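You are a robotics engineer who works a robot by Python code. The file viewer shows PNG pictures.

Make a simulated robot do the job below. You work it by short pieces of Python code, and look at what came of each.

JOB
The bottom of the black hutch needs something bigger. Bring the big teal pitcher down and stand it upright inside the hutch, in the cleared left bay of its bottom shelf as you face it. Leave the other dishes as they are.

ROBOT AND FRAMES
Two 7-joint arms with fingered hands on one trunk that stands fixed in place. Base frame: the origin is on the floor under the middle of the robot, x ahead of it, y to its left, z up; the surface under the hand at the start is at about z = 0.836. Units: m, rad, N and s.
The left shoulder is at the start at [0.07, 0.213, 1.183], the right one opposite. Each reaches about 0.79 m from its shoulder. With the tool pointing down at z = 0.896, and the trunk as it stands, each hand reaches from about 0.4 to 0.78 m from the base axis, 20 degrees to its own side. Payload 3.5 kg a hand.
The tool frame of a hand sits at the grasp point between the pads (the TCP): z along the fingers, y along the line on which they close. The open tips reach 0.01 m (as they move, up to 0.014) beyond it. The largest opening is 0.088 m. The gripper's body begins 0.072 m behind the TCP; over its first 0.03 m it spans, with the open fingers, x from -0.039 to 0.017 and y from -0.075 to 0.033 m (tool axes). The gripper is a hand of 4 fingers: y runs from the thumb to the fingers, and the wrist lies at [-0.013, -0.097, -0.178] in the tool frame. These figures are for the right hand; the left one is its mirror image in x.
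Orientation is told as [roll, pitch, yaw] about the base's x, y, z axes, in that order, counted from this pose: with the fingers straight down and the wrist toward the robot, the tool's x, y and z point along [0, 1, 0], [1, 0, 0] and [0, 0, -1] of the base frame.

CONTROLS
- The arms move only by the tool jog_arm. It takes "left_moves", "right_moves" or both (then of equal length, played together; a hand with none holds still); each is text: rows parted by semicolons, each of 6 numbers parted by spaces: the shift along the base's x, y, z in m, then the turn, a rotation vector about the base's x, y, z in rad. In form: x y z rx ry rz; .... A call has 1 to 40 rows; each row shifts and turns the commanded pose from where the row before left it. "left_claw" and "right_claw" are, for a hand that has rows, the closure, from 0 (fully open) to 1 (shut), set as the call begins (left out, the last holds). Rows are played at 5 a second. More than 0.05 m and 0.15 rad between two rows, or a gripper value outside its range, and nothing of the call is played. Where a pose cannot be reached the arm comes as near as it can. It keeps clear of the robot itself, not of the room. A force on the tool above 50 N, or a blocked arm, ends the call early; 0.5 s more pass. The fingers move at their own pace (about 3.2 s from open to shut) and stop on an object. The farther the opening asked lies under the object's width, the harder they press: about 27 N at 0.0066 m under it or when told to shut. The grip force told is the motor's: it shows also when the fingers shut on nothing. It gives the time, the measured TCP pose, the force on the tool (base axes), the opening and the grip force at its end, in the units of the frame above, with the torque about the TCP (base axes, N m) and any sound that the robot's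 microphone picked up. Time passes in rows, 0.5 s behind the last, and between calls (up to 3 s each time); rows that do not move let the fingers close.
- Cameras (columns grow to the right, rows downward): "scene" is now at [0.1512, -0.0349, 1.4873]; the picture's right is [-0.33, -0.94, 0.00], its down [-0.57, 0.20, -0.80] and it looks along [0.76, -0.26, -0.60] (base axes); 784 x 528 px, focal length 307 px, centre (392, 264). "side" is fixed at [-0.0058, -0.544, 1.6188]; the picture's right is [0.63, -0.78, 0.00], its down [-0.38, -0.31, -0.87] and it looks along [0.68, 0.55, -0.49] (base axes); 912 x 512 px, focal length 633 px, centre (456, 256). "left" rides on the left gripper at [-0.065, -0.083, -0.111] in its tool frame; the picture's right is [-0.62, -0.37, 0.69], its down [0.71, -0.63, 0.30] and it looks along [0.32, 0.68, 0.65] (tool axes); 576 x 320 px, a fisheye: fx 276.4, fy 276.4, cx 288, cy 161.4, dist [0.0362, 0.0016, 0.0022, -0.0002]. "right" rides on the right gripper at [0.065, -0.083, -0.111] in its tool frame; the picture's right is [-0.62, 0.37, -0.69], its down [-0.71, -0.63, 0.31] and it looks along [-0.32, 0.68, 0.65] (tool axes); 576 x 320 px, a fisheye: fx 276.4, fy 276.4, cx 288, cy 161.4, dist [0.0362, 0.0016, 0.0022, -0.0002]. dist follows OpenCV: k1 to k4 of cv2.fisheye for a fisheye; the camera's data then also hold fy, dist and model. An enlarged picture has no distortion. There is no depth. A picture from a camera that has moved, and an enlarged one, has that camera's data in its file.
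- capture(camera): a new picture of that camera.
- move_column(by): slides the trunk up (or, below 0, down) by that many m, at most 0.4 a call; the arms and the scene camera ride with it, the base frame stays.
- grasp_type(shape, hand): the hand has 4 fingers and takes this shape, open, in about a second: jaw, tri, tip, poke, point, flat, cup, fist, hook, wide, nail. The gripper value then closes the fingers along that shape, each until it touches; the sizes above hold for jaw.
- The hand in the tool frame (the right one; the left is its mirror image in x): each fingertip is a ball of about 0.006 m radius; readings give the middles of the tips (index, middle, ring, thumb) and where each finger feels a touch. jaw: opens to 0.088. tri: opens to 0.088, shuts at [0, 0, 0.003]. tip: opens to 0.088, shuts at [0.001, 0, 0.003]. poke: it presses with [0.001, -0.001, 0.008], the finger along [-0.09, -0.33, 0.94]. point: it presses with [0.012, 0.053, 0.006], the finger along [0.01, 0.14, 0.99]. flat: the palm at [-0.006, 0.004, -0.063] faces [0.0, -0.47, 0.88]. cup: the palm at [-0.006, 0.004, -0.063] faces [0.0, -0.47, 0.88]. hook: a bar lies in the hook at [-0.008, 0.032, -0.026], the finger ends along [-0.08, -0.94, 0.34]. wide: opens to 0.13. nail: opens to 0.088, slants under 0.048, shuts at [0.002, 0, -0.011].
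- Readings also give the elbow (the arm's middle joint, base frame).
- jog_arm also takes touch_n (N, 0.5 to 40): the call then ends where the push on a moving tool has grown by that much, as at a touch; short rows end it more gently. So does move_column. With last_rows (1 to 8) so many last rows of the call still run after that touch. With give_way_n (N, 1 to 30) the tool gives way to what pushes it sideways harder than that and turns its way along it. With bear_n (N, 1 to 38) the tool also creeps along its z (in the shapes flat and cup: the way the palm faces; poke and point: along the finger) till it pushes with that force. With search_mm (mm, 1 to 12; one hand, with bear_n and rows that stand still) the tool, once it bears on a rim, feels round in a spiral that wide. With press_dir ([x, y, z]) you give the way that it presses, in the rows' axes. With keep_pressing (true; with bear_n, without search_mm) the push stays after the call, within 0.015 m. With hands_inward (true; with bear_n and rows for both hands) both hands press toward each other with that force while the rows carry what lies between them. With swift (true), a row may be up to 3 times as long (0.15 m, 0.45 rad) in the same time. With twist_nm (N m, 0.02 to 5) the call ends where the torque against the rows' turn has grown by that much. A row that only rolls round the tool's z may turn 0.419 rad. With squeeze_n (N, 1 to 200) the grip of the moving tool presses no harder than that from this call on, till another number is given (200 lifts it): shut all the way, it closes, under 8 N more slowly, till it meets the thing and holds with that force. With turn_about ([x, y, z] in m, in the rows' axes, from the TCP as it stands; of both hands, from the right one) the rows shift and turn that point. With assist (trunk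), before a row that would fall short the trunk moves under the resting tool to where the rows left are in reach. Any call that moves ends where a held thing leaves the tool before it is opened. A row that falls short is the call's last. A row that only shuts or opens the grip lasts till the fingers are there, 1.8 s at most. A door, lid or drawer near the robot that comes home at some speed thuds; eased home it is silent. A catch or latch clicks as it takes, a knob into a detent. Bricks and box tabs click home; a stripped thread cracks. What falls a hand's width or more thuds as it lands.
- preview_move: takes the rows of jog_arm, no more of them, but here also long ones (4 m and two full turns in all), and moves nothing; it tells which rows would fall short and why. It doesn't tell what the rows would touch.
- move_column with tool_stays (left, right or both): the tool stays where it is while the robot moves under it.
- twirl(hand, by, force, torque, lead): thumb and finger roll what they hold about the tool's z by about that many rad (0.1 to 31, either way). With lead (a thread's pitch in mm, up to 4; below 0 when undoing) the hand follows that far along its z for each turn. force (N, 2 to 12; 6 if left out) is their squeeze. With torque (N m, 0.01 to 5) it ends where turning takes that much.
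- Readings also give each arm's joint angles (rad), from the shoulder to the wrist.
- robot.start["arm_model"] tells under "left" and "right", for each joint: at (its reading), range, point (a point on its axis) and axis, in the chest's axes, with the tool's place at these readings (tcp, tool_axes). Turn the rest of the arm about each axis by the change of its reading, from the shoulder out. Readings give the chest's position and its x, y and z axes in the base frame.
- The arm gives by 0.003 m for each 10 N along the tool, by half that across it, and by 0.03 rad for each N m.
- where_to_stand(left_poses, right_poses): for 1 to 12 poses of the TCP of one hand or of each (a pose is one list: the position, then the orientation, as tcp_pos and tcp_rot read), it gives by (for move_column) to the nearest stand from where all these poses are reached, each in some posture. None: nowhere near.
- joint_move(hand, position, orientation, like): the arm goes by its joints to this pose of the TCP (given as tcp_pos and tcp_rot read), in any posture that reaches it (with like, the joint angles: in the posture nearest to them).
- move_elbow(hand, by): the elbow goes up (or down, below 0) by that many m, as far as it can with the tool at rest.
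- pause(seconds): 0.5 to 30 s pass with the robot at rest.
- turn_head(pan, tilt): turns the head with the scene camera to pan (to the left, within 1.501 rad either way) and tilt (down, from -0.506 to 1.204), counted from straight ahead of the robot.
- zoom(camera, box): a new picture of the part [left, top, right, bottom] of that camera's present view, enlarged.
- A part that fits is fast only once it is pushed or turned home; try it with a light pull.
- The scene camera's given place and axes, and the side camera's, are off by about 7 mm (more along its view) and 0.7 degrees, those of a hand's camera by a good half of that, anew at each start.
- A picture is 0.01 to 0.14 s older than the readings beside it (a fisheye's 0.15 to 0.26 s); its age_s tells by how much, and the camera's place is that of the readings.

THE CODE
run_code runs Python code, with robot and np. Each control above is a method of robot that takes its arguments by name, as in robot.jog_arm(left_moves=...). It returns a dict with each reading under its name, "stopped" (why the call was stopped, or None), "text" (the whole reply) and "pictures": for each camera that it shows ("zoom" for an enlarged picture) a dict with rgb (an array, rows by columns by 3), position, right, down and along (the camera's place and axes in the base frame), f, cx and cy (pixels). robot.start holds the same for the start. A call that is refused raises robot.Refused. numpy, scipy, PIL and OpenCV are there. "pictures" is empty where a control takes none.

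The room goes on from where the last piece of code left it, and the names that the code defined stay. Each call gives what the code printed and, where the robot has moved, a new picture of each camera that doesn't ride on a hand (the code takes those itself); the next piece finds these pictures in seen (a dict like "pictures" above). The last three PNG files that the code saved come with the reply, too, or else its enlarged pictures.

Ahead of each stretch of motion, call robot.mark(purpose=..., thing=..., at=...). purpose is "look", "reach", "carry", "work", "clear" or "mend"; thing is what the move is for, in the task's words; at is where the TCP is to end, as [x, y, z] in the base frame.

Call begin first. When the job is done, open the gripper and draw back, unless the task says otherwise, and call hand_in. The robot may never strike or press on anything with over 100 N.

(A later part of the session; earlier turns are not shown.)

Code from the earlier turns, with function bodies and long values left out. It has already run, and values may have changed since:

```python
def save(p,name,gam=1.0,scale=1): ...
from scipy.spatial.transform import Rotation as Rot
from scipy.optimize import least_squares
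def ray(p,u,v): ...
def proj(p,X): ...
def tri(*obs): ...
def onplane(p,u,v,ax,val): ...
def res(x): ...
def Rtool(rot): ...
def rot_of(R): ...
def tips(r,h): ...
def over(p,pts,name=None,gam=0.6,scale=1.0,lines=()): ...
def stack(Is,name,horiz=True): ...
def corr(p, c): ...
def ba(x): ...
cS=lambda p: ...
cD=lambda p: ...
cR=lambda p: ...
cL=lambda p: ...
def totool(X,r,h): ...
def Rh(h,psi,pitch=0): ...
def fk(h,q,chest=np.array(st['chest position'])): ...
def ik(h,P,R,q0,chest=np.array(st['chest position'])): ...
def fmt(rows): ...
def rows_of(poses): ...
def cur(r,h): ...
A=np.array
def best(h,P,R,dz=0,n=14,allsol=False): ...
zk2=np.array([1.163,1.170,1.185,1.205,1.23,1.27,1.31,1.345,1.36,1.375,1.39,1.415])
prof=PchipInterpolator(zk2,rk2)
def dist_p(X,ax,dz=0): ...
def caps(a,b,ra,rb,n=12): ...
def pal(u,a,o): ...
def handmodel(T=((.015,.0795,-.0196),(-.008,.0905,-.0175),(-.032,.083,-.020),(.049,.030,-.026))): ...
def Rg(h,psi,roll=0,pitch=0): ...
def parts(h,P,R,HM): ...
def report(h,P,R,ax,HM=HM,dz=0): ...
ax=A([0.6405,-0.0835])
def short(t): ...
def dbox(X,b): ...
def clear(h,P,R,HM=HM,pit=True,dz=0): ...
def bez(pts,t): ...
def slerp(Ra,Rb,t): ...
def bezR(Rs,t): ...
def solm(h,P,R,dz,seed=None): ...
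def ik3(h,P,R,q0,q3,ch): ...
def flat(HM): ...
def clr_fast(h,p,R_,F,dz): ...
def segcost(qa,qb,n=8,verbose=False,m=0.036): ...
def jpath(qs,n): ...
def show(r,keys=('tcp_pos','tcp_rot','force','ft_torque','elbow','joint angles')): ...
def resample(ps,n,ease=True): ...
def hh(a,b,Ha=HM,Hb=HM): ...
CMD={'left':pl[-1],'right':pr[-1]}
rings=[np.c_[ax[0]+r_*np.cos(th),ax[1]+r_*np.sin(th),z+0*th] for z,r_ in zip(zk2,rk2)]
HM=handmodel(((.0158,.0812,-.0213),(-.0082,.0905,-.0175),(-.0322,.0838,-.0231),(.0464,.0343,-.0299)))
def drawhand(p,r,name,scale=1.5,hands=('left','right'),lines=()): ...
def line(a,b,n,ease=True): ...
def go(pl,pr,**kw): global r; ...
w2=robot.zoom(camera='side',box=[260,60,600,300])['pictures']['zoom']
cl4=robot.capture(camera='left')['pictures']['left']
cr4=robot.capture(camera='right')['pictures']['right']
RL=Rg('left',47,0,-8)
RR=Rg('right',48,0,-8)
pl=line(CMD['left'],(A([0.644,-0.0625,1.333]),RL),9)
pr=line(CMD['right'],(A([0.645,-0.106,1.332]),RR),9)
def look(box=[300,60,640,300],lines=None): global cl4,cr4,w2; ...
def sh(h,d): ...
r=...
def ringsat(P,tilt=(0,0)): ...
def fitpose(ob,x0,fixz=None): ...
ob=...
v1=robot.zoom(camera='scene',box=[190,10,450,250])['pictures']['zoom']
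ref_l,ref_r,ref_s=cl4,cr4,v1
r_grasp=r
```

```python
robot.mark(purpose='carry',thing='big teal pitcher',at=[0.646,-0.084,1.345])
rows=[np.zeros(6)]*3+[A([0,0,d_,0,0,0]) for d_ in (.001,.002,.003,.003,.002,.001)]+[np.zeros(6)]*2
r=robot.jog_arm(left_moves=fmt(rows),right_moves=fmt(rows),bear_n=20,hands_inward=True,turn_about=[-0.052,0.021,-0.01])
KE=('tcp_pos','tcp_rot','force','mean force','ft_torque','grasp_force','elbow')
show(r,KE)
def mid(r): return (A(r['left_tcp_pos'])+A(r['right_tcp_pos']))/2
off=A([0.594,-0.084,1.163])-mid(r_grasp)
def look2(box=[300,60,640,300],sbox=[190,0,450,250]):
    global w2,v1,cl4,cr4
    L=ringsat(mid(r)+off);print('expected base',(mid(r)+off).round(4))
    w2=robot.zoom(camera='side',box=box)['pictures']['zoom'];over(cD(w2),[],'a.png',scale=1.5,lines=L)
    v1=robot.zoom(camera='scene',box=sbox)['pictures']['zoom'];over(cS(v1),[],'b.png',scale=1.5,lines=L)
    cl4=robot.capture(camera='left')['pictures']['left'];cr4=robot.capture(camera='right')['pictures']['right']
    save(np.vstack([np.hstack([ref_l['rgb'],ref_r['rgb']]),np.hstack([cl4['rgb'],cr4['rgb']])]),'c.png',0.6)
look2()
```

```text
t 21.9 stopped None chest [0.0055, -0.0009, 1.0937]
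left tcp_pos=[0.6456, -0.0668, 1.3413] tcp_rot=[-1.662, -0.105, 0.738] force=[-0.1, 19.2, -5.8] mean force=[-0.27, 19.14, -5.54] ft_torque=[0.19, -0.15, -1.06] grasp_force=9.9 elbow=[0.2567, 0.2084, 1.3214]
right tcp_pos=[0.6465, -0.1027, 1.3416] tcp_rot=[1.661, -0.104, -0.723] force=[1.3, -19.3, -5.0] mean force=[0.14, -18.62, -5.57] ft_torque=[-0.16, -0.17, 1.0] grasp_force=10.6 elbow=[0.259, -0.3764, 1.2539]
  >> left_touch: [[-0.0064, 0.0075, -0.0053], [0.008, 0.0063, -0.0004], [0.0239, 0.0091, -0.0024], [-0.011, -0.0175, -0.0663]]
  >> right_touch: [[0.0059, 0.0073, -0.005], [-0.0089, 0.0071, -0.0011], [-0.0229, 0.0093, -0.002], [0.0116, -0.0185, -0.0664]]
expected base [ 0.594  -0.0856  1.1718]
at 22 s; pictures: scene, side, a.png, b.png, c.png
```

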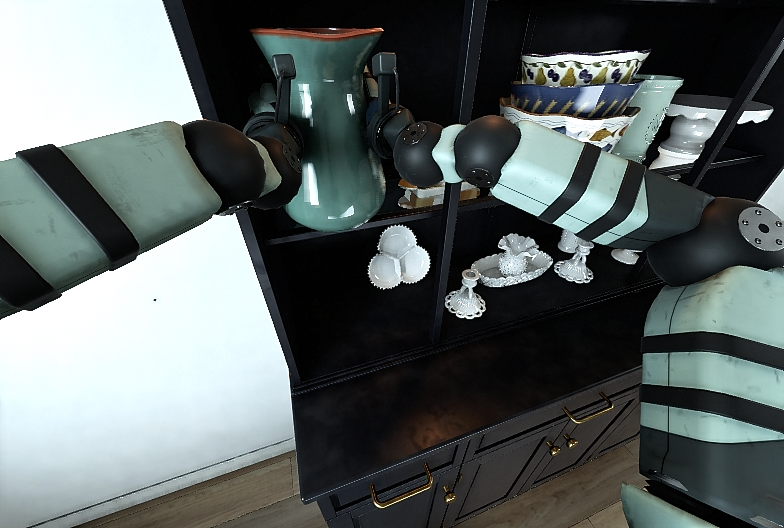

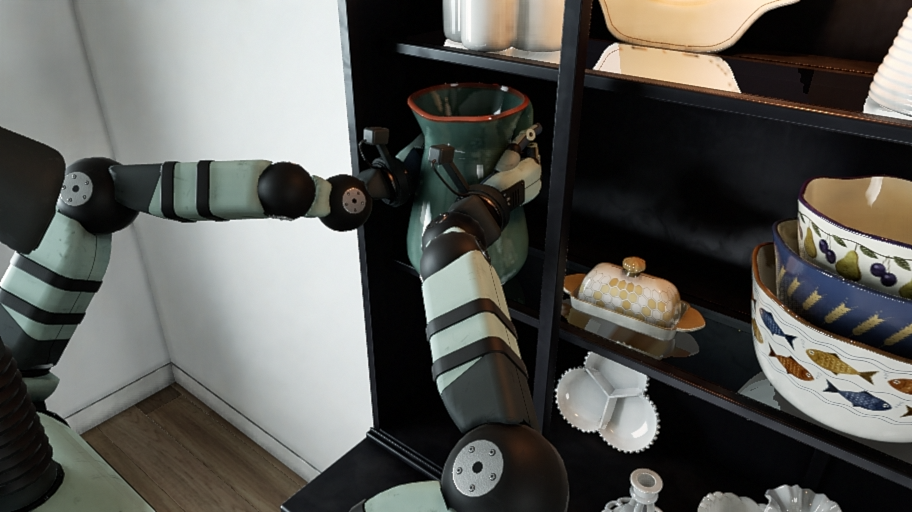

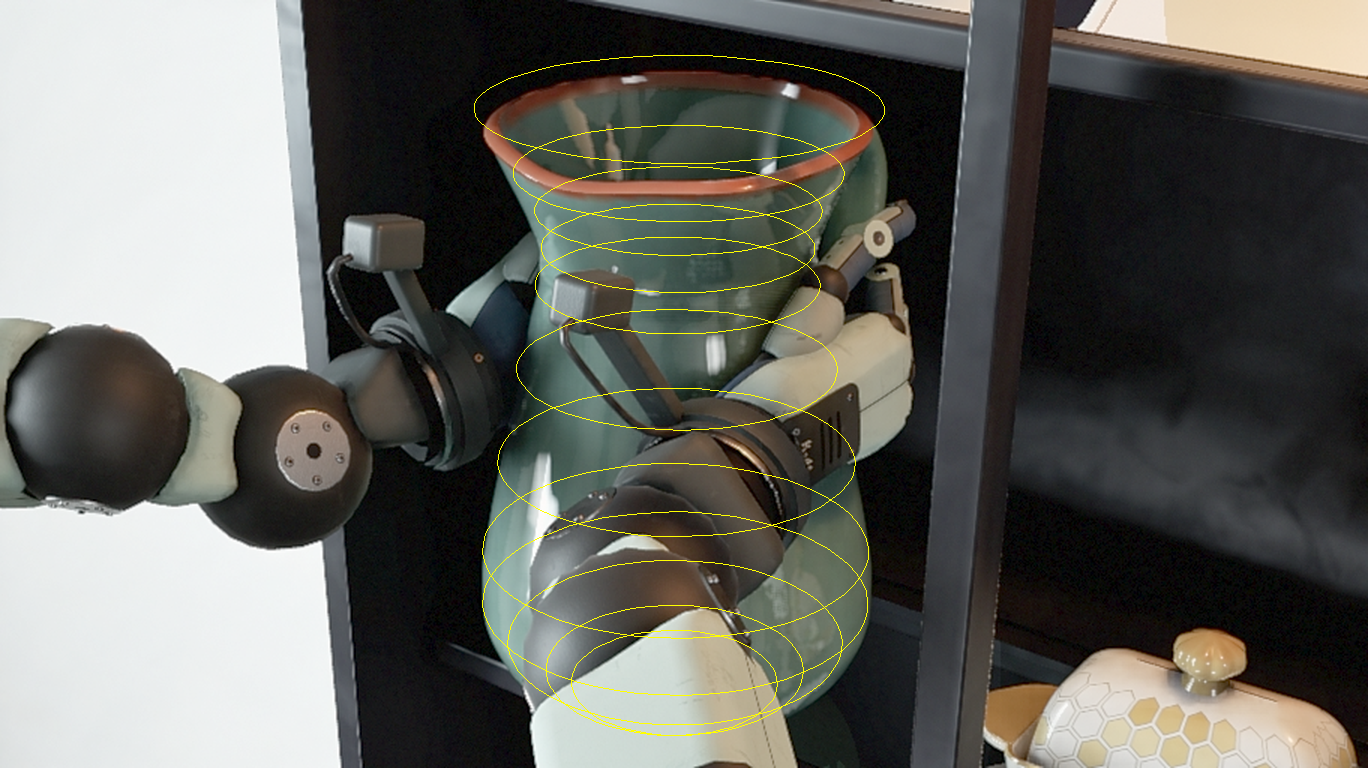

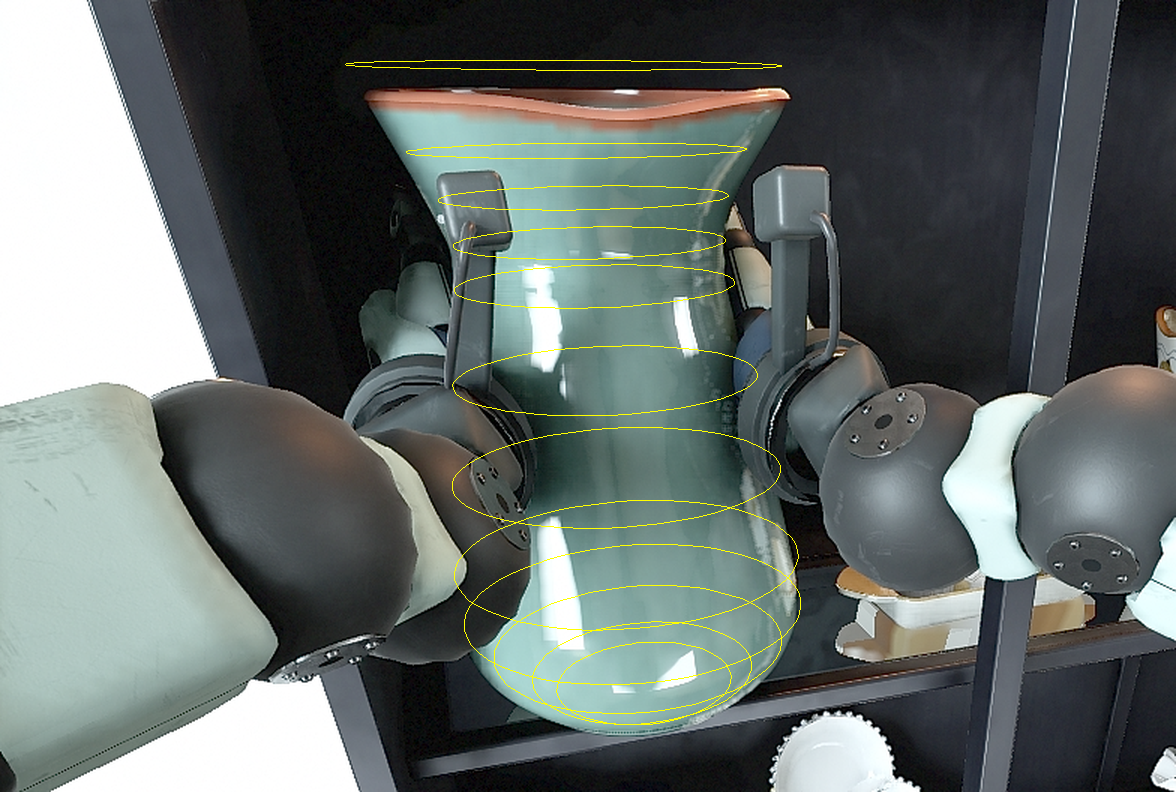

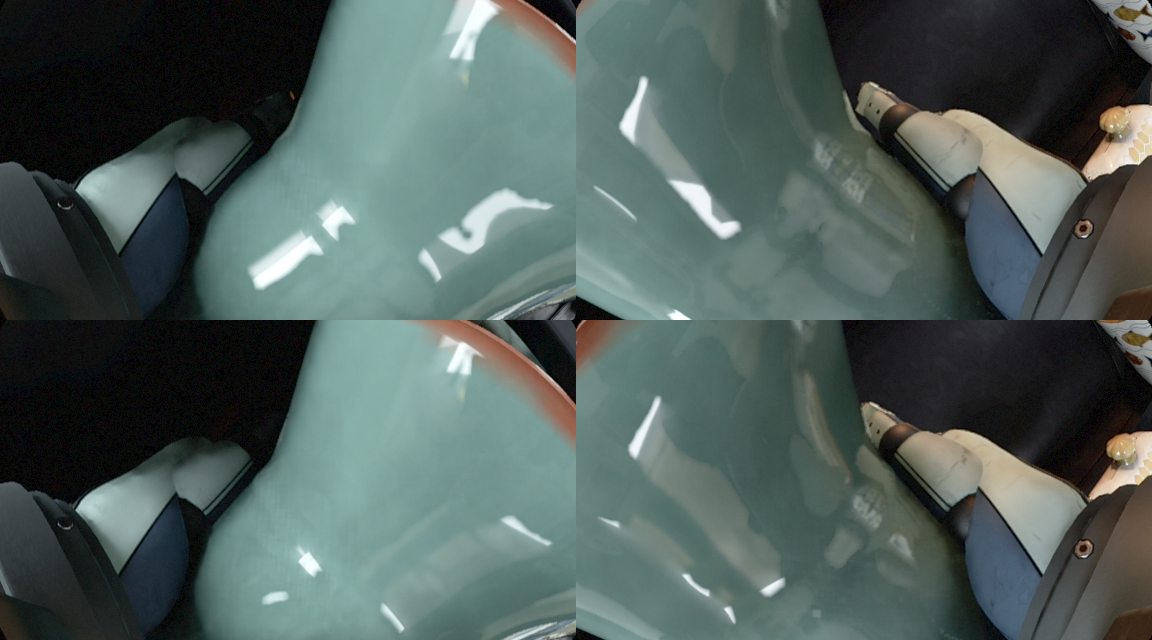

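```python
robot.mark(purpose='carry',thing='big teal pitcher',at=[0.646,-0.084,1.37])
rows=[A([0,0,d_,0,0,0]) for d_ in (.001,.002,.004,.004,.004,.004,.004,.003,.002)]+[np.zeros(6)]*2
r=robot.jog_arm(left_moves=fmt(rows),right_moves=fmt(rows),bear_n=11,hands_inward=True,turn_about=[-0.052,0.018,-0.003])
show(r,KE);look2()
```

```text
t 24.6 stopped None chest [0.0056, -0.0013, 1.0937]
left tcp_pos=[0.6468, -0.0648, 1.3682] tcp_rot=[-1.674, -0.095, 0.749] force=[-0.3, 11.2, -6.5] mean force=[-0.22, 12.79, -6.2] ft_torque=[-0.41, -0.3, -0.6] grasp_force=0.9 elbow=[0.2553, 0.2055, 1.325]
right tcp_pos=[0.647, -0.1048, 1.3681] tcp_rot=[1.676, -0.093, -0.731] force=[0.8, -11.7, -5.6] mean force=[0.69, -12.57, -5.82] ft_torque=[0.48, -0.21, 0.57] grasp_force=1.5 elbow=[0.2532, -0.3689, 1.2668]
  >> left_touch: [-, -, -, [-0.0219, -0.0118, -0.0592]]
  >> right_touch: [-, -, -, [0.0265, -0.0072, -0.0565]]
expected base [ 0.5949 -0.0857  1.1984]
at 26 s; pictures: scene, side, a.png, b.png, c.png
```

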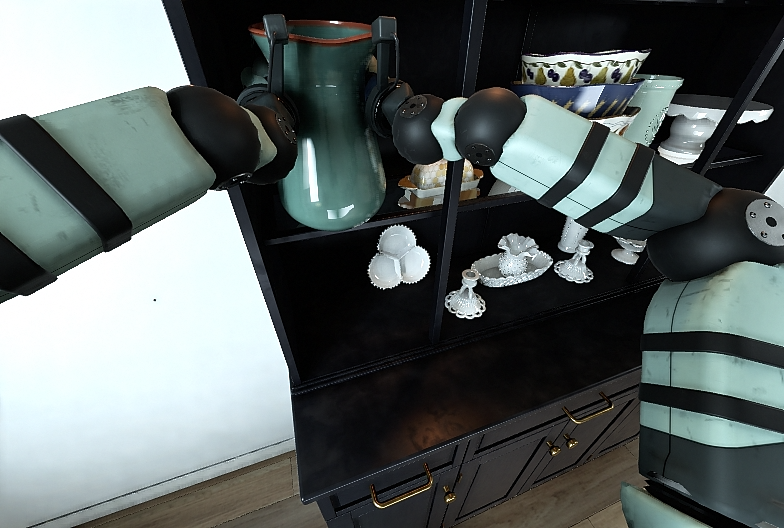

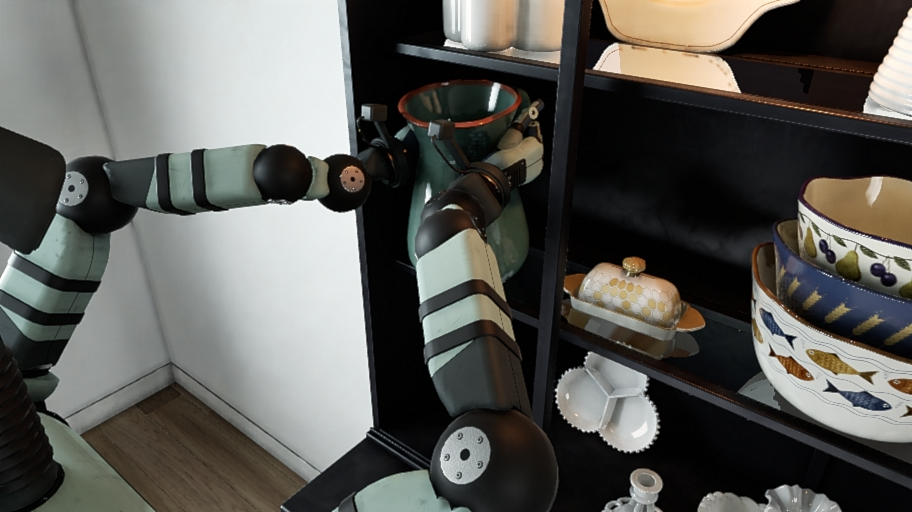

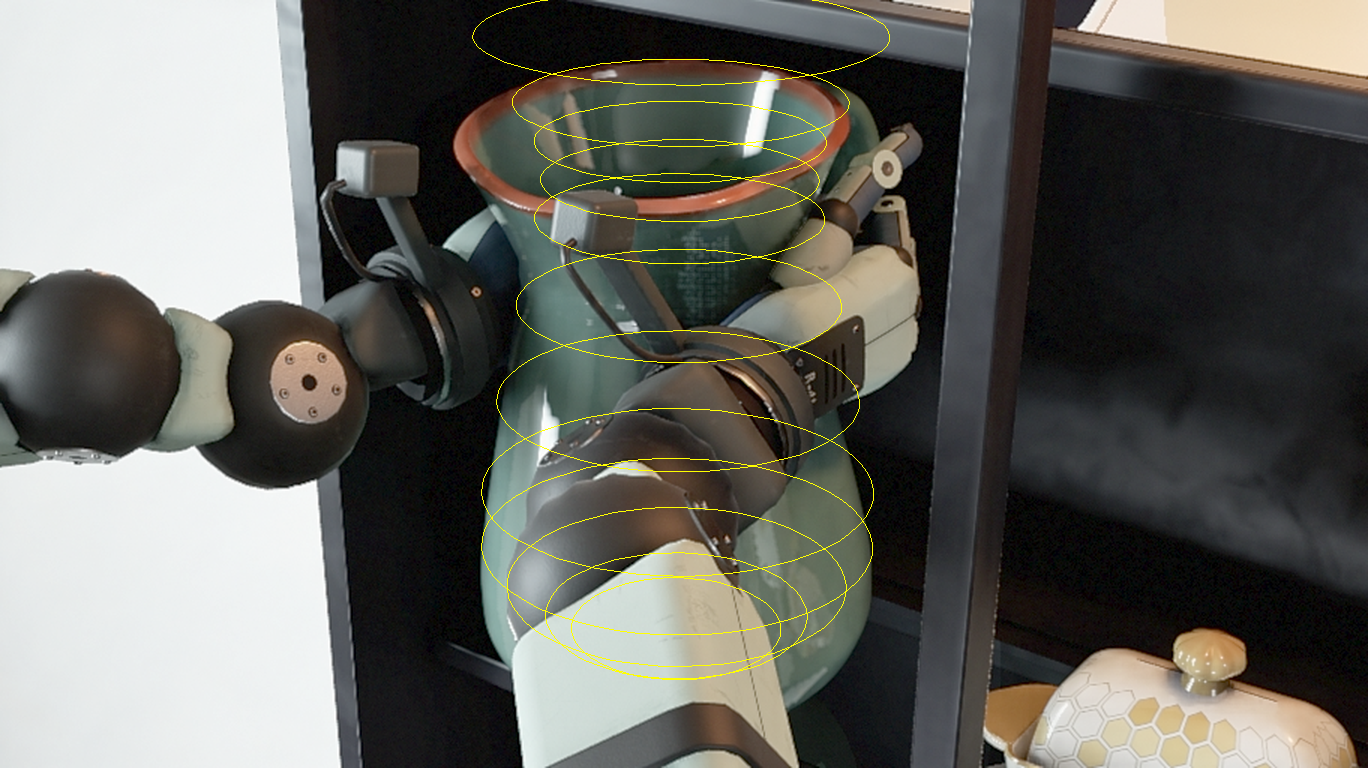

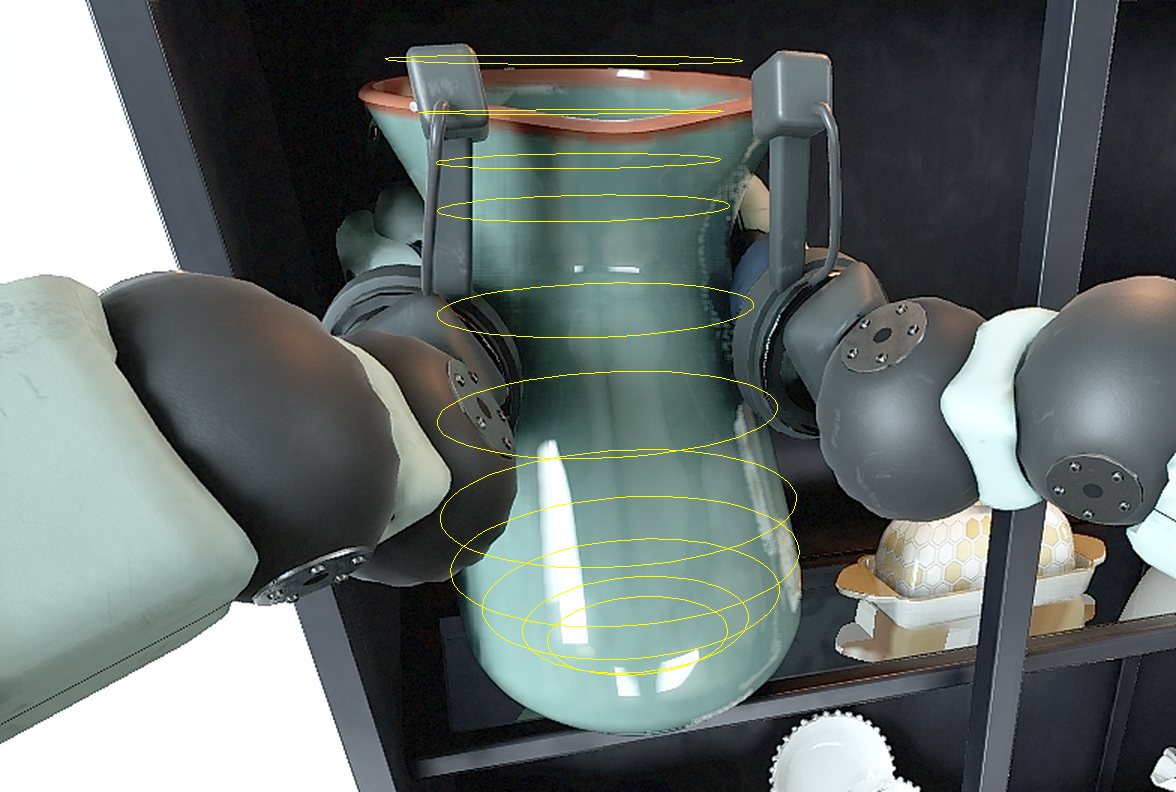

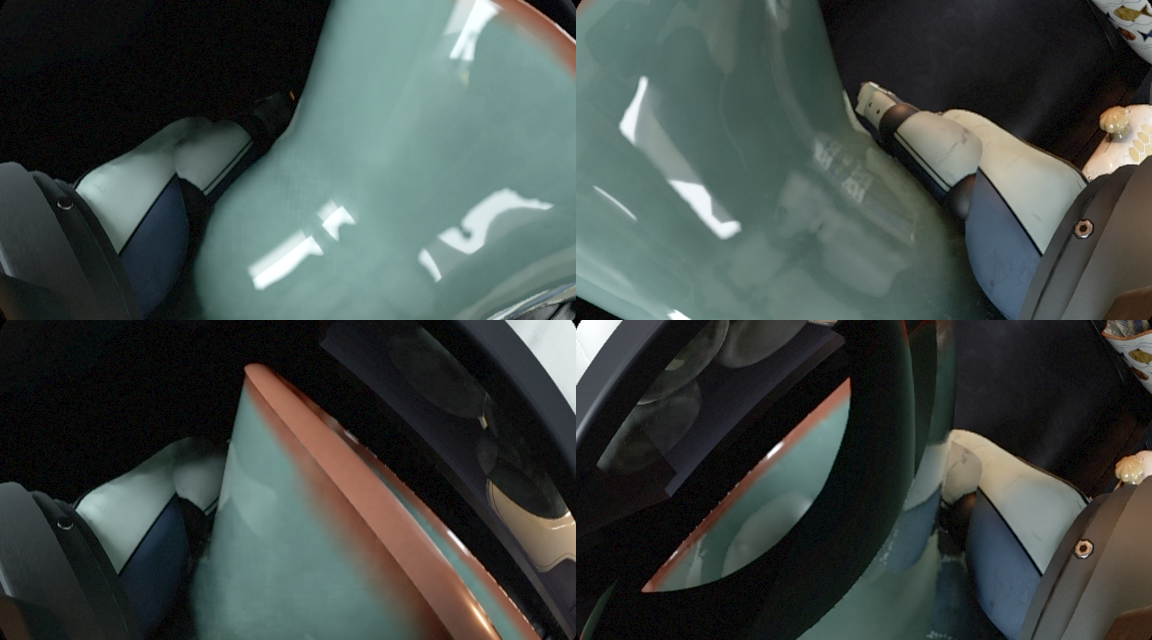

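```python
ob=[(cD(w2),u/1.5,v/1.5) for u,v in [(480,190),(505,228),(519,265),(500,420),(486,500),(481,580),(490,640),(508,672),(853,455),(870,540),(871,610),(850,665),(805,702)]]
ob+=[(cS(v1),u/1.5,v/1.5) for u,v in [(385,140),(420,200),(465,600),(475,655),(510,700),(570,727),(630,732),(700,722),(760,690),(795,640),(801,580),(785,500),(745,180),(730,230)]]
xp,fe=fitpose(ob,[0.6,-0.0835,1.168]);print(xp.round(4),np.degrees(xp[3:]),(fe*1000).round(1))
def pdist(X,xp):
    Rt=Rot.from_rotvec([xp[3],xp[4],0]).as_matrix();Y=(np.atleast_2d(X)-xp[:3])@Rt+[0,0,1.163];return dist_p(Y,[0,0]),Y
def rep2(h,P,R,xp,T):
    out={}
    for k,(X,r_) in parts(h,P,R,handmodel(T)).items():
        d,Y=pdist(X,xp);d=d-r_;i=d.argmin();out[k]=(round(float(d[i]*1000),1),int(np.degrees(np.arctan2(abs(Y[i,1]),Y[i,0]))),round(float(Y[i,2]),3))
    return out
for h,c in (('left',[-0.0219,-0.0118,-0.0592]),('right',[0.0265,-0.0072,-0.0565])):
    P,R=cur(r,h);X=P+R@c;print(h,X.round(4),pdist(X,xp),r[h+'_fingertips'])
    print(rep2(h,P,R,xp,A(r[h+'_fingertips'])*[1 if h=='right' else -1,1,1]))
Rt=Rot.from_rotvec([xp[3],xp[4],0]).as_matrix();print('lowest',(xp[:3]+Rt@[-.048,0,0]).round(4),'top',(xp[:3]+Rt@[.072,0,.254]).round(4))
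L=ringsat(xp[:3],xp[3:]);over(cD(w2),[],'a.png',scale=1.5,lines=L);over(cS(v1),[],'b.png',scale=1.5,lines=L)
u1=robot.zoom(camera='scene',box=[275,185,395,250])['pictures']['zoom'];save(u1,'c.png',.5,1.5)
```

```text
[ 0.5975 -0.0874  1.1681 -0.0157 -0.0677] [-0.89768119 -3.88027977] [-0.8  0.2  0.7  0.4  1.5  1.1 -0.  -0.   2.1  1.1  0.3  1.5 -1.4 -1.4
  1.5 -2.2 -0.4  2.7  1.3 -2.1 -0.3  1.3 -0.4  0.  -1.2  0.2  0.1  0. ]
left [ 0.5955 -0.029   1.3827] (array([-0.00026504]), array([[0.01250955, 0.05498282, 1.37817416]])) [[-0.0058, 0.0094, -0.0054], [0.0074, 0.0119, 0.0023], [0.0231, 0.0095, -0.0034], [-0.0408, 0.0368, -0.0295]]
{'thumb': (-4.3, 93, 1.368), 'index': (10.9, 33, 1.366), 'middle': (15.3, 32, 1.352), 'ring': (9.4, 31, 1.336), 'palm': (-0.6, 103, 1.326), 'wrist': (-7.8, 125, 1.339), 'cam': (-9.2, 150, 1.415)}
right [ 0.6009 -0.1427  1.3878] (array([0.00304527]), array([[ 0.01818534, -0.05869794,  1.3810864 ]])) [[0.0057, 0.0107, -0.004], [-0.0087, 0.0108, 0.001], [-0.0237, 0.0092, -0.0021], [0.0407, 0.0372, -0.0313]]
{'thumb': (-1.4, 99, 1.362), 'index': (13.5, 33, 1.364), 'middle': (14.6, 29, 1.35), 'ring': (9.5, 30, 1.334), 'palm': (-0.3, 102, 1.324), 'wrist': (-7.2, 123, 1.337), 'cam': (-6.9, 147, 1.413)}
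lowest [ 0.5496 -0.0874  1.1648] top [ 0.6522 -0.0834  1.4263]
at 28 s; pictures: a.png, b.png, c.png
```

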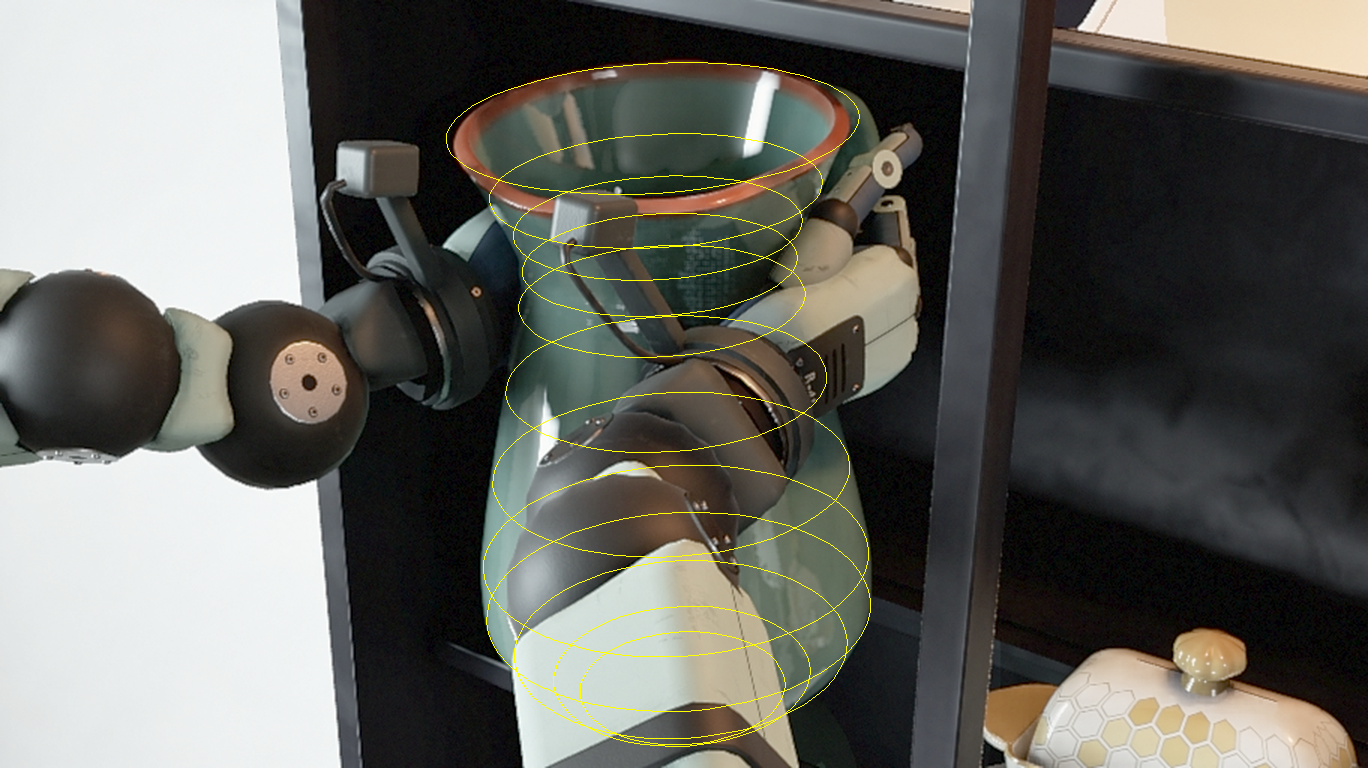

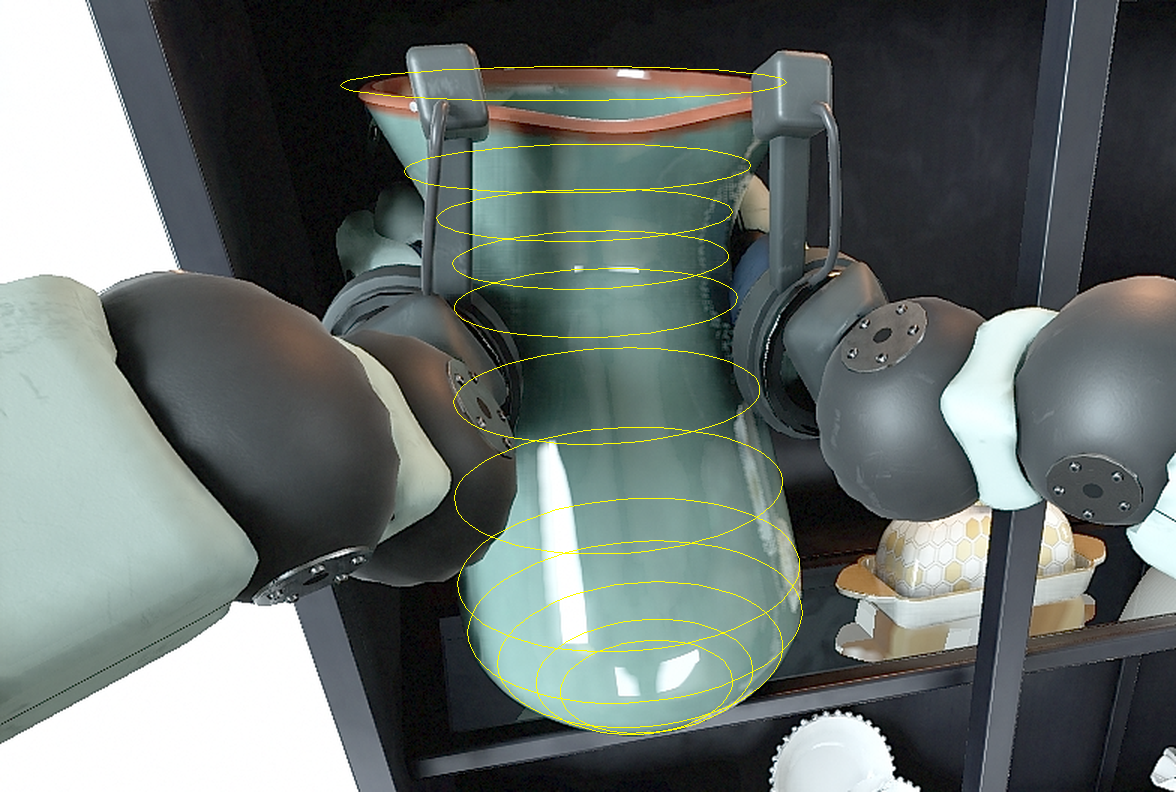

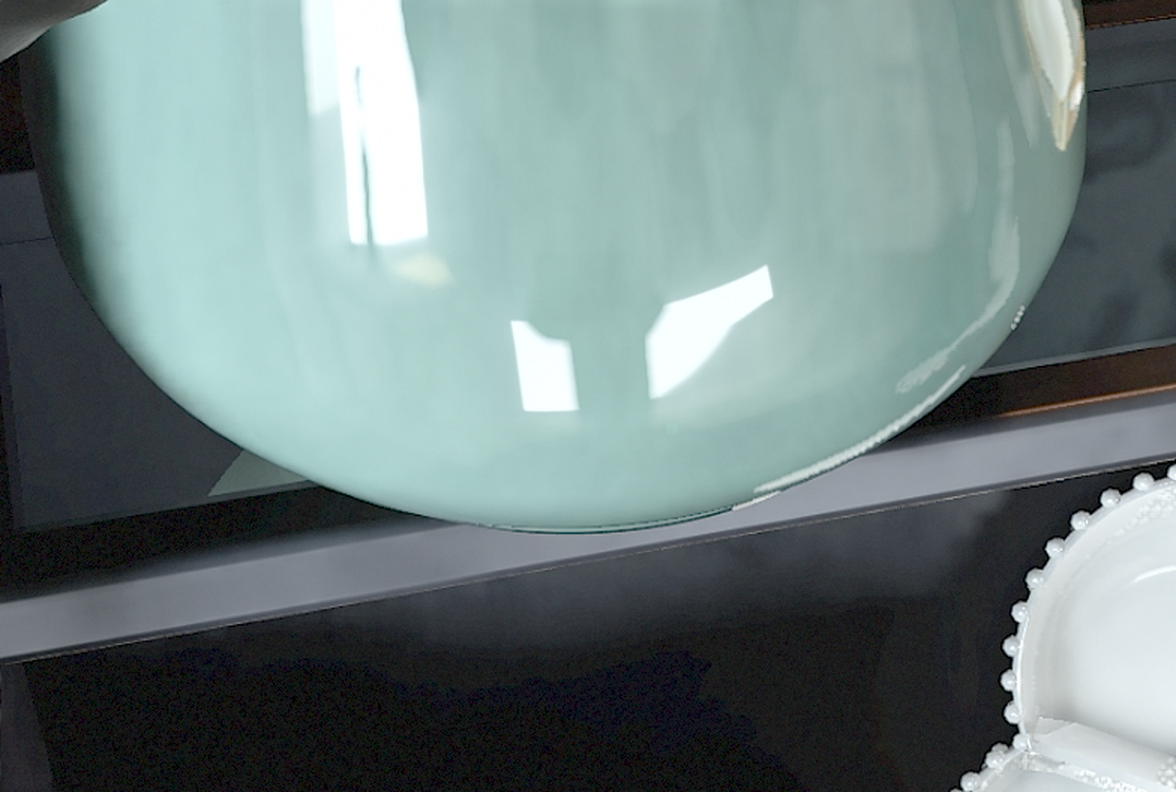

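```python
off=xp[:3]-mid(r);tilt=xp[3:].copy();r_seat=r;ref_l,ref_r=cl4,cr4
def look2(box=[300,60,640,300],sbox=[190,0,450,250]):
    global w2,v1,cl4,cr4
    L=ringsat(mid(r)+off,tilt);print('expected base',(mid(r)+off).round(4))
    w2=robot.zoom(camera='side',box=box)['pictures']['zoom'];over(cD(w2),[],'a.png',scale=1.5,lines=L)
    v1=robot.zoom(camera='scene',box=sbox)['pictures']['zoom'];over(cS(v1),[],'b.png',scale=1.5,lines=L)
    cl4=robot.capture(camera='left')['pictures']['left'];cr4=robot.capture(camera='right')['pictures']['right']
    save(np.vstack([np.hstack([ref_l['rgb'],ref_r['rgb']]),np.hstack([cl4['rgb'],cr4['rgb']])]),'c.png',0.6)
pv=fmt([[0,0,.013,0,0,0],[-.15,-.012,0,0,0,0],[-.025,0,0,0,0,0],[-.02,0,0,0,0,0]])
print(short(robot.preview_move(left_moves=pv,right_moves=pv)['text']))
robot.mark(purpose='carry',thing='big teal pitcher',at=[0.646,-0.085,1.381])
rows=[A([0,0,d_,0,0,0]) for d_ in (.001,.002,.004,.004,.002)]+[np.zeros(6)]*2
r=robot.jog_arm(left_moves=fmt(rows),right_moves=fmt(rows),bear_n=17,hands_inward=True,turn_about=[-0.05,0.02,0.015])
show(r,KE);look2()
```

```text
every row is in reach
t 31.5 stopped None chest [0.0058, -0.0011, 1.0937]
left tcp_pos=[0.6464, -0.0663, 1.3809] tcp_rot=[-1.679, -0.094, 0.745] force=[-0.7, 16.9, -6.3] mean force=[-0.86, 17.7, -6.65] ft_torque=[-0.45, -0.28, -0.81] grasp_force=1.1 elbow=[0.2529, 0.1996, 1.329]
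right tcp_pos=[0.6484, -0.1032, 1.3799] tcp_rot=[1.68, -0.091, -0.727] force=[0.0, -16.7, -5.8] mean force=[0.6, -17.32, -5.38] ft_torque=[0.45, -0.23, 0.8] grasp_force=1.7 elbow=[0.2532, -0.3672, 1.272]
  >> left_touch: [-, -, -, [-0.0215, -0.0107, -0.0599]]
  >> right_touch: [-, -, -, [0.0232, -0.0107, -0.0582]]
expected base [ 0.598  -0.0873  1.1803]
at 33 s; pictures: scene, side, a.png, b.png, c.png
```

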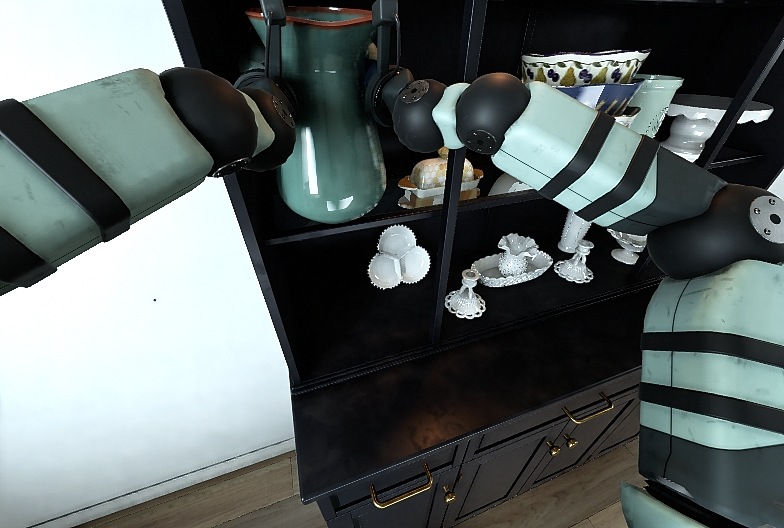

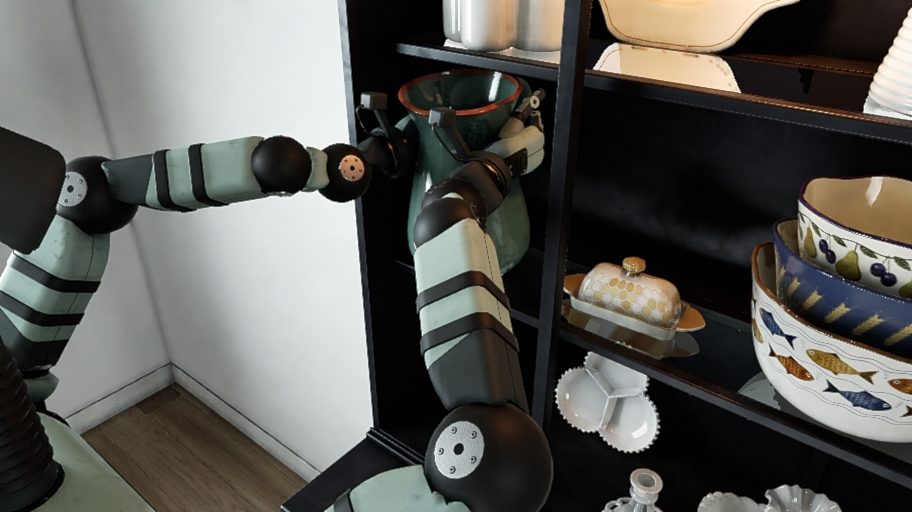

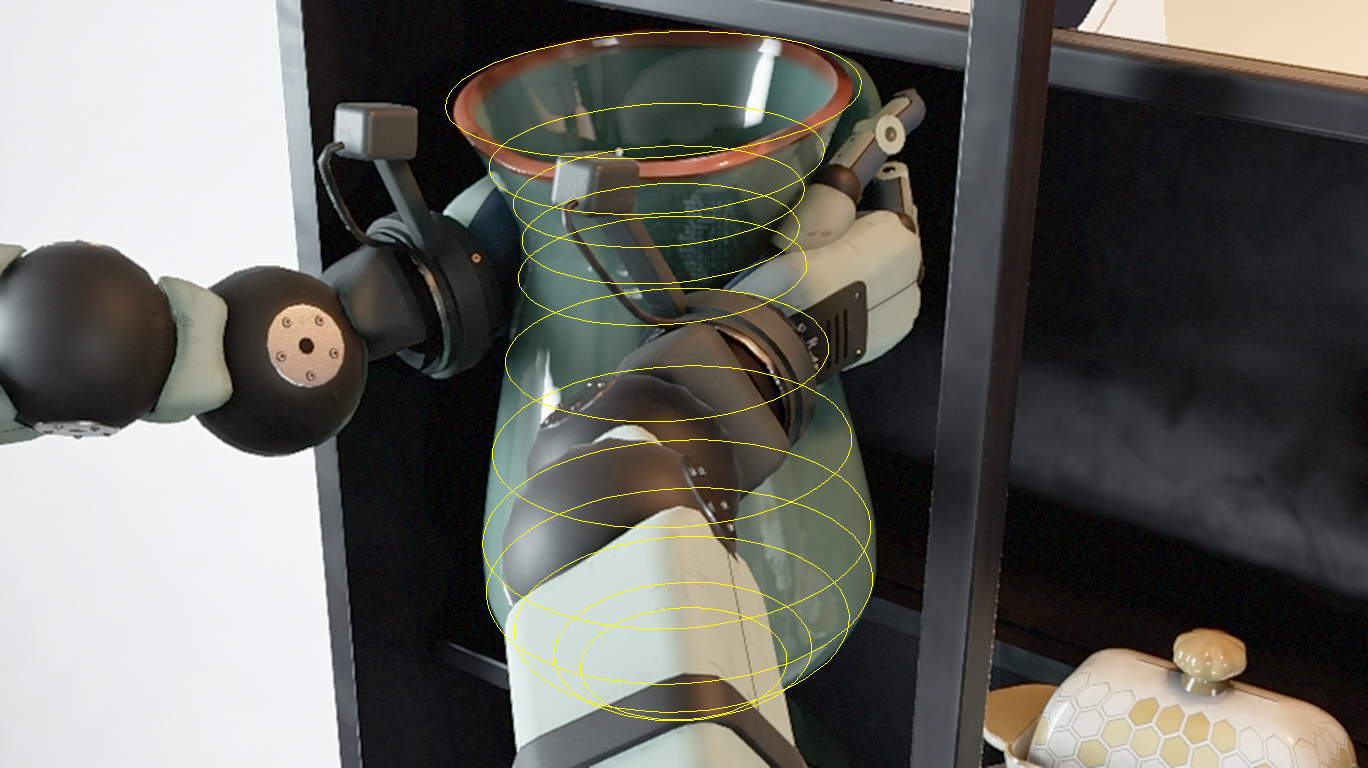

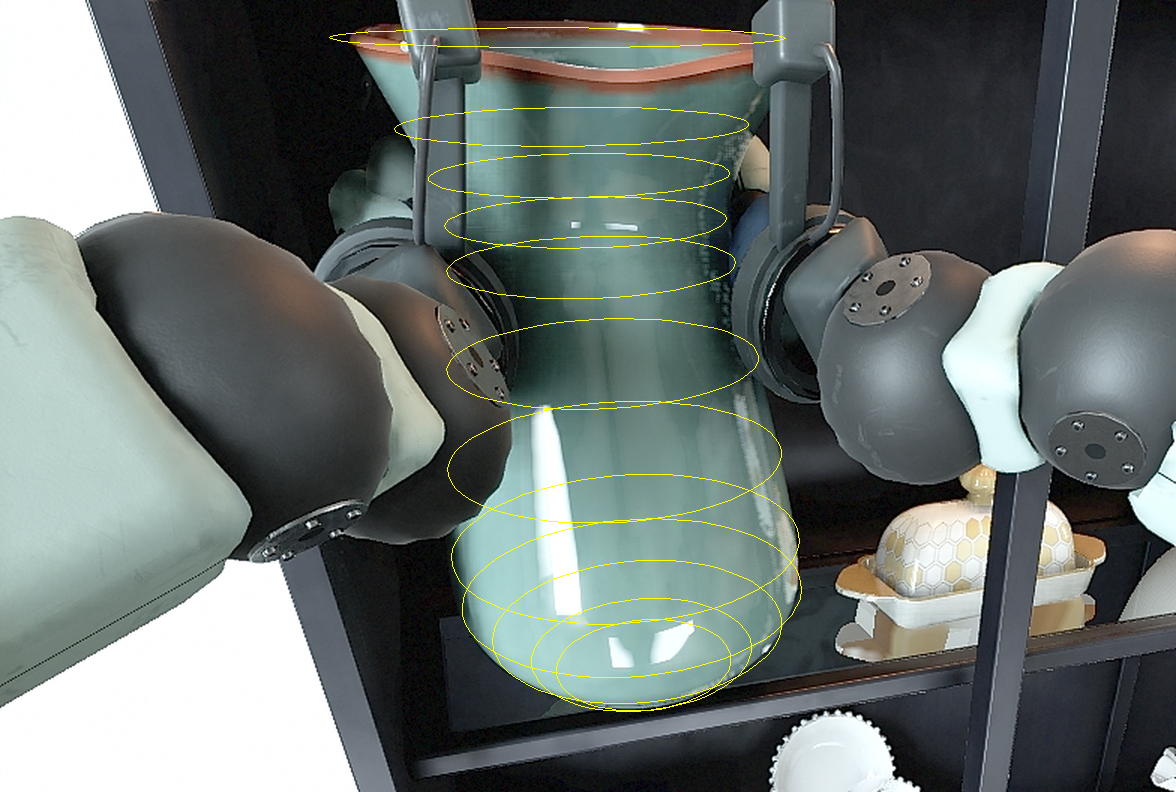

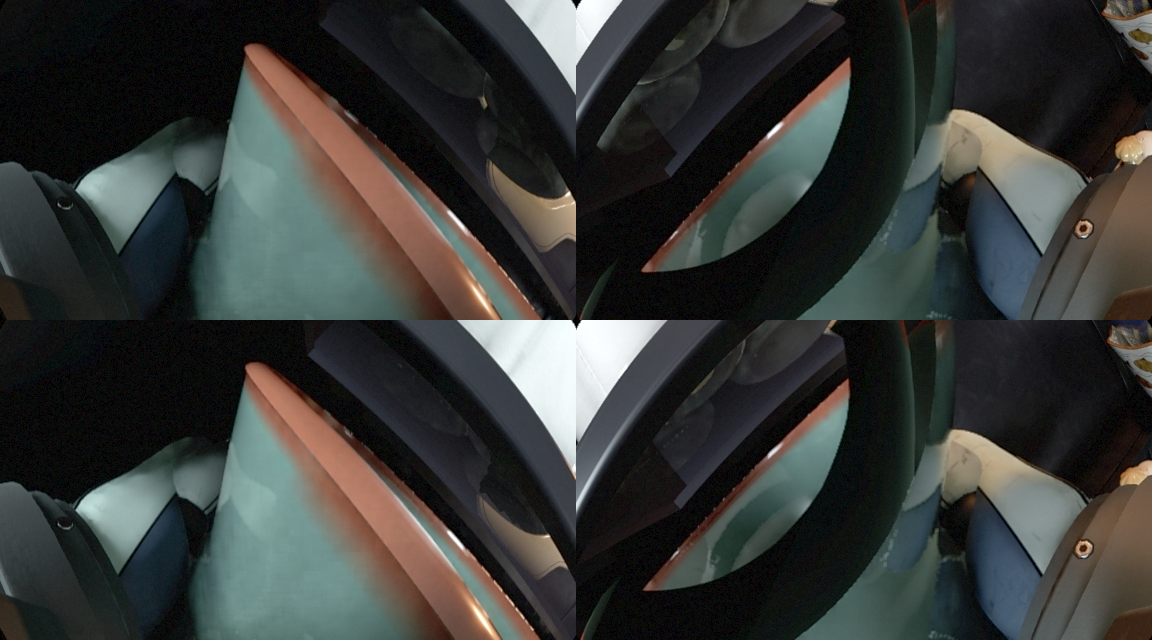

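```python
def smooth(d,n):
    s_=(1-np.cos(np.linspace(0,np.pi,n+1)))/2;return [A(d,float)*k for k in np.diff(s_)]
robot.mark(purpose='carry',thing='big teal pitcher',at=[0.472,-0.097,1.38])
rows=smooth([-0.175,-0.012,0,0,0,0],20)
r=robot.jog_arm(left_moves=fmt(rows),right_moves=fmt(rows),bear_n=17,hands_inward=True,turn_about=[-0.05,0.02,0.015])
show(r,KE+('joint angles',));look2([190,70,560,360],[120,0,520,330])
```

```text
t 37.2 stopped None chest [0.0023, -0.0018, 1.0932]
left tcp_pos=[0.4695, -0.0778, 1.3821] tcp_rot=[-1.68, -0.095, 0.744] force=[0.6, 17.6, -6.2] mean force=None ft_torque=[-0.46, -0.24, -0.89] grasp_force=0.9 elbow=[0.1717, 0.2203, 1.375] joint angles=[2.815, 0.124, 1.384, 1.775, 1.215, 0.517, 1.573]
right tcp_pos=[0.4724, -0.1163, 1.3815] tcp_rot=[1.68, -0.091, -0.724] force=[-0.3, -17.7, -7.2] mean force=None ft_torque=[0.49, -0.26, 0.88] grasp_force=2.0 elbow=[0.1681, -0.4138, 1.2859] joint angles=[2.69, 0.845, 1.506, 2.119, 1.093, 0.52, 1.112]
  >> left_touch: [-, -, -, [-0.022, -0.0102, -0.0593]]
  >> right_touch: [-, -, -, [0.0232, -0.0102, -0.0597]]
expected base [ 0.4216 -0.0996  1.1817]
at 39 s; pictures: scene, side, a.png, b.png, c.png
```

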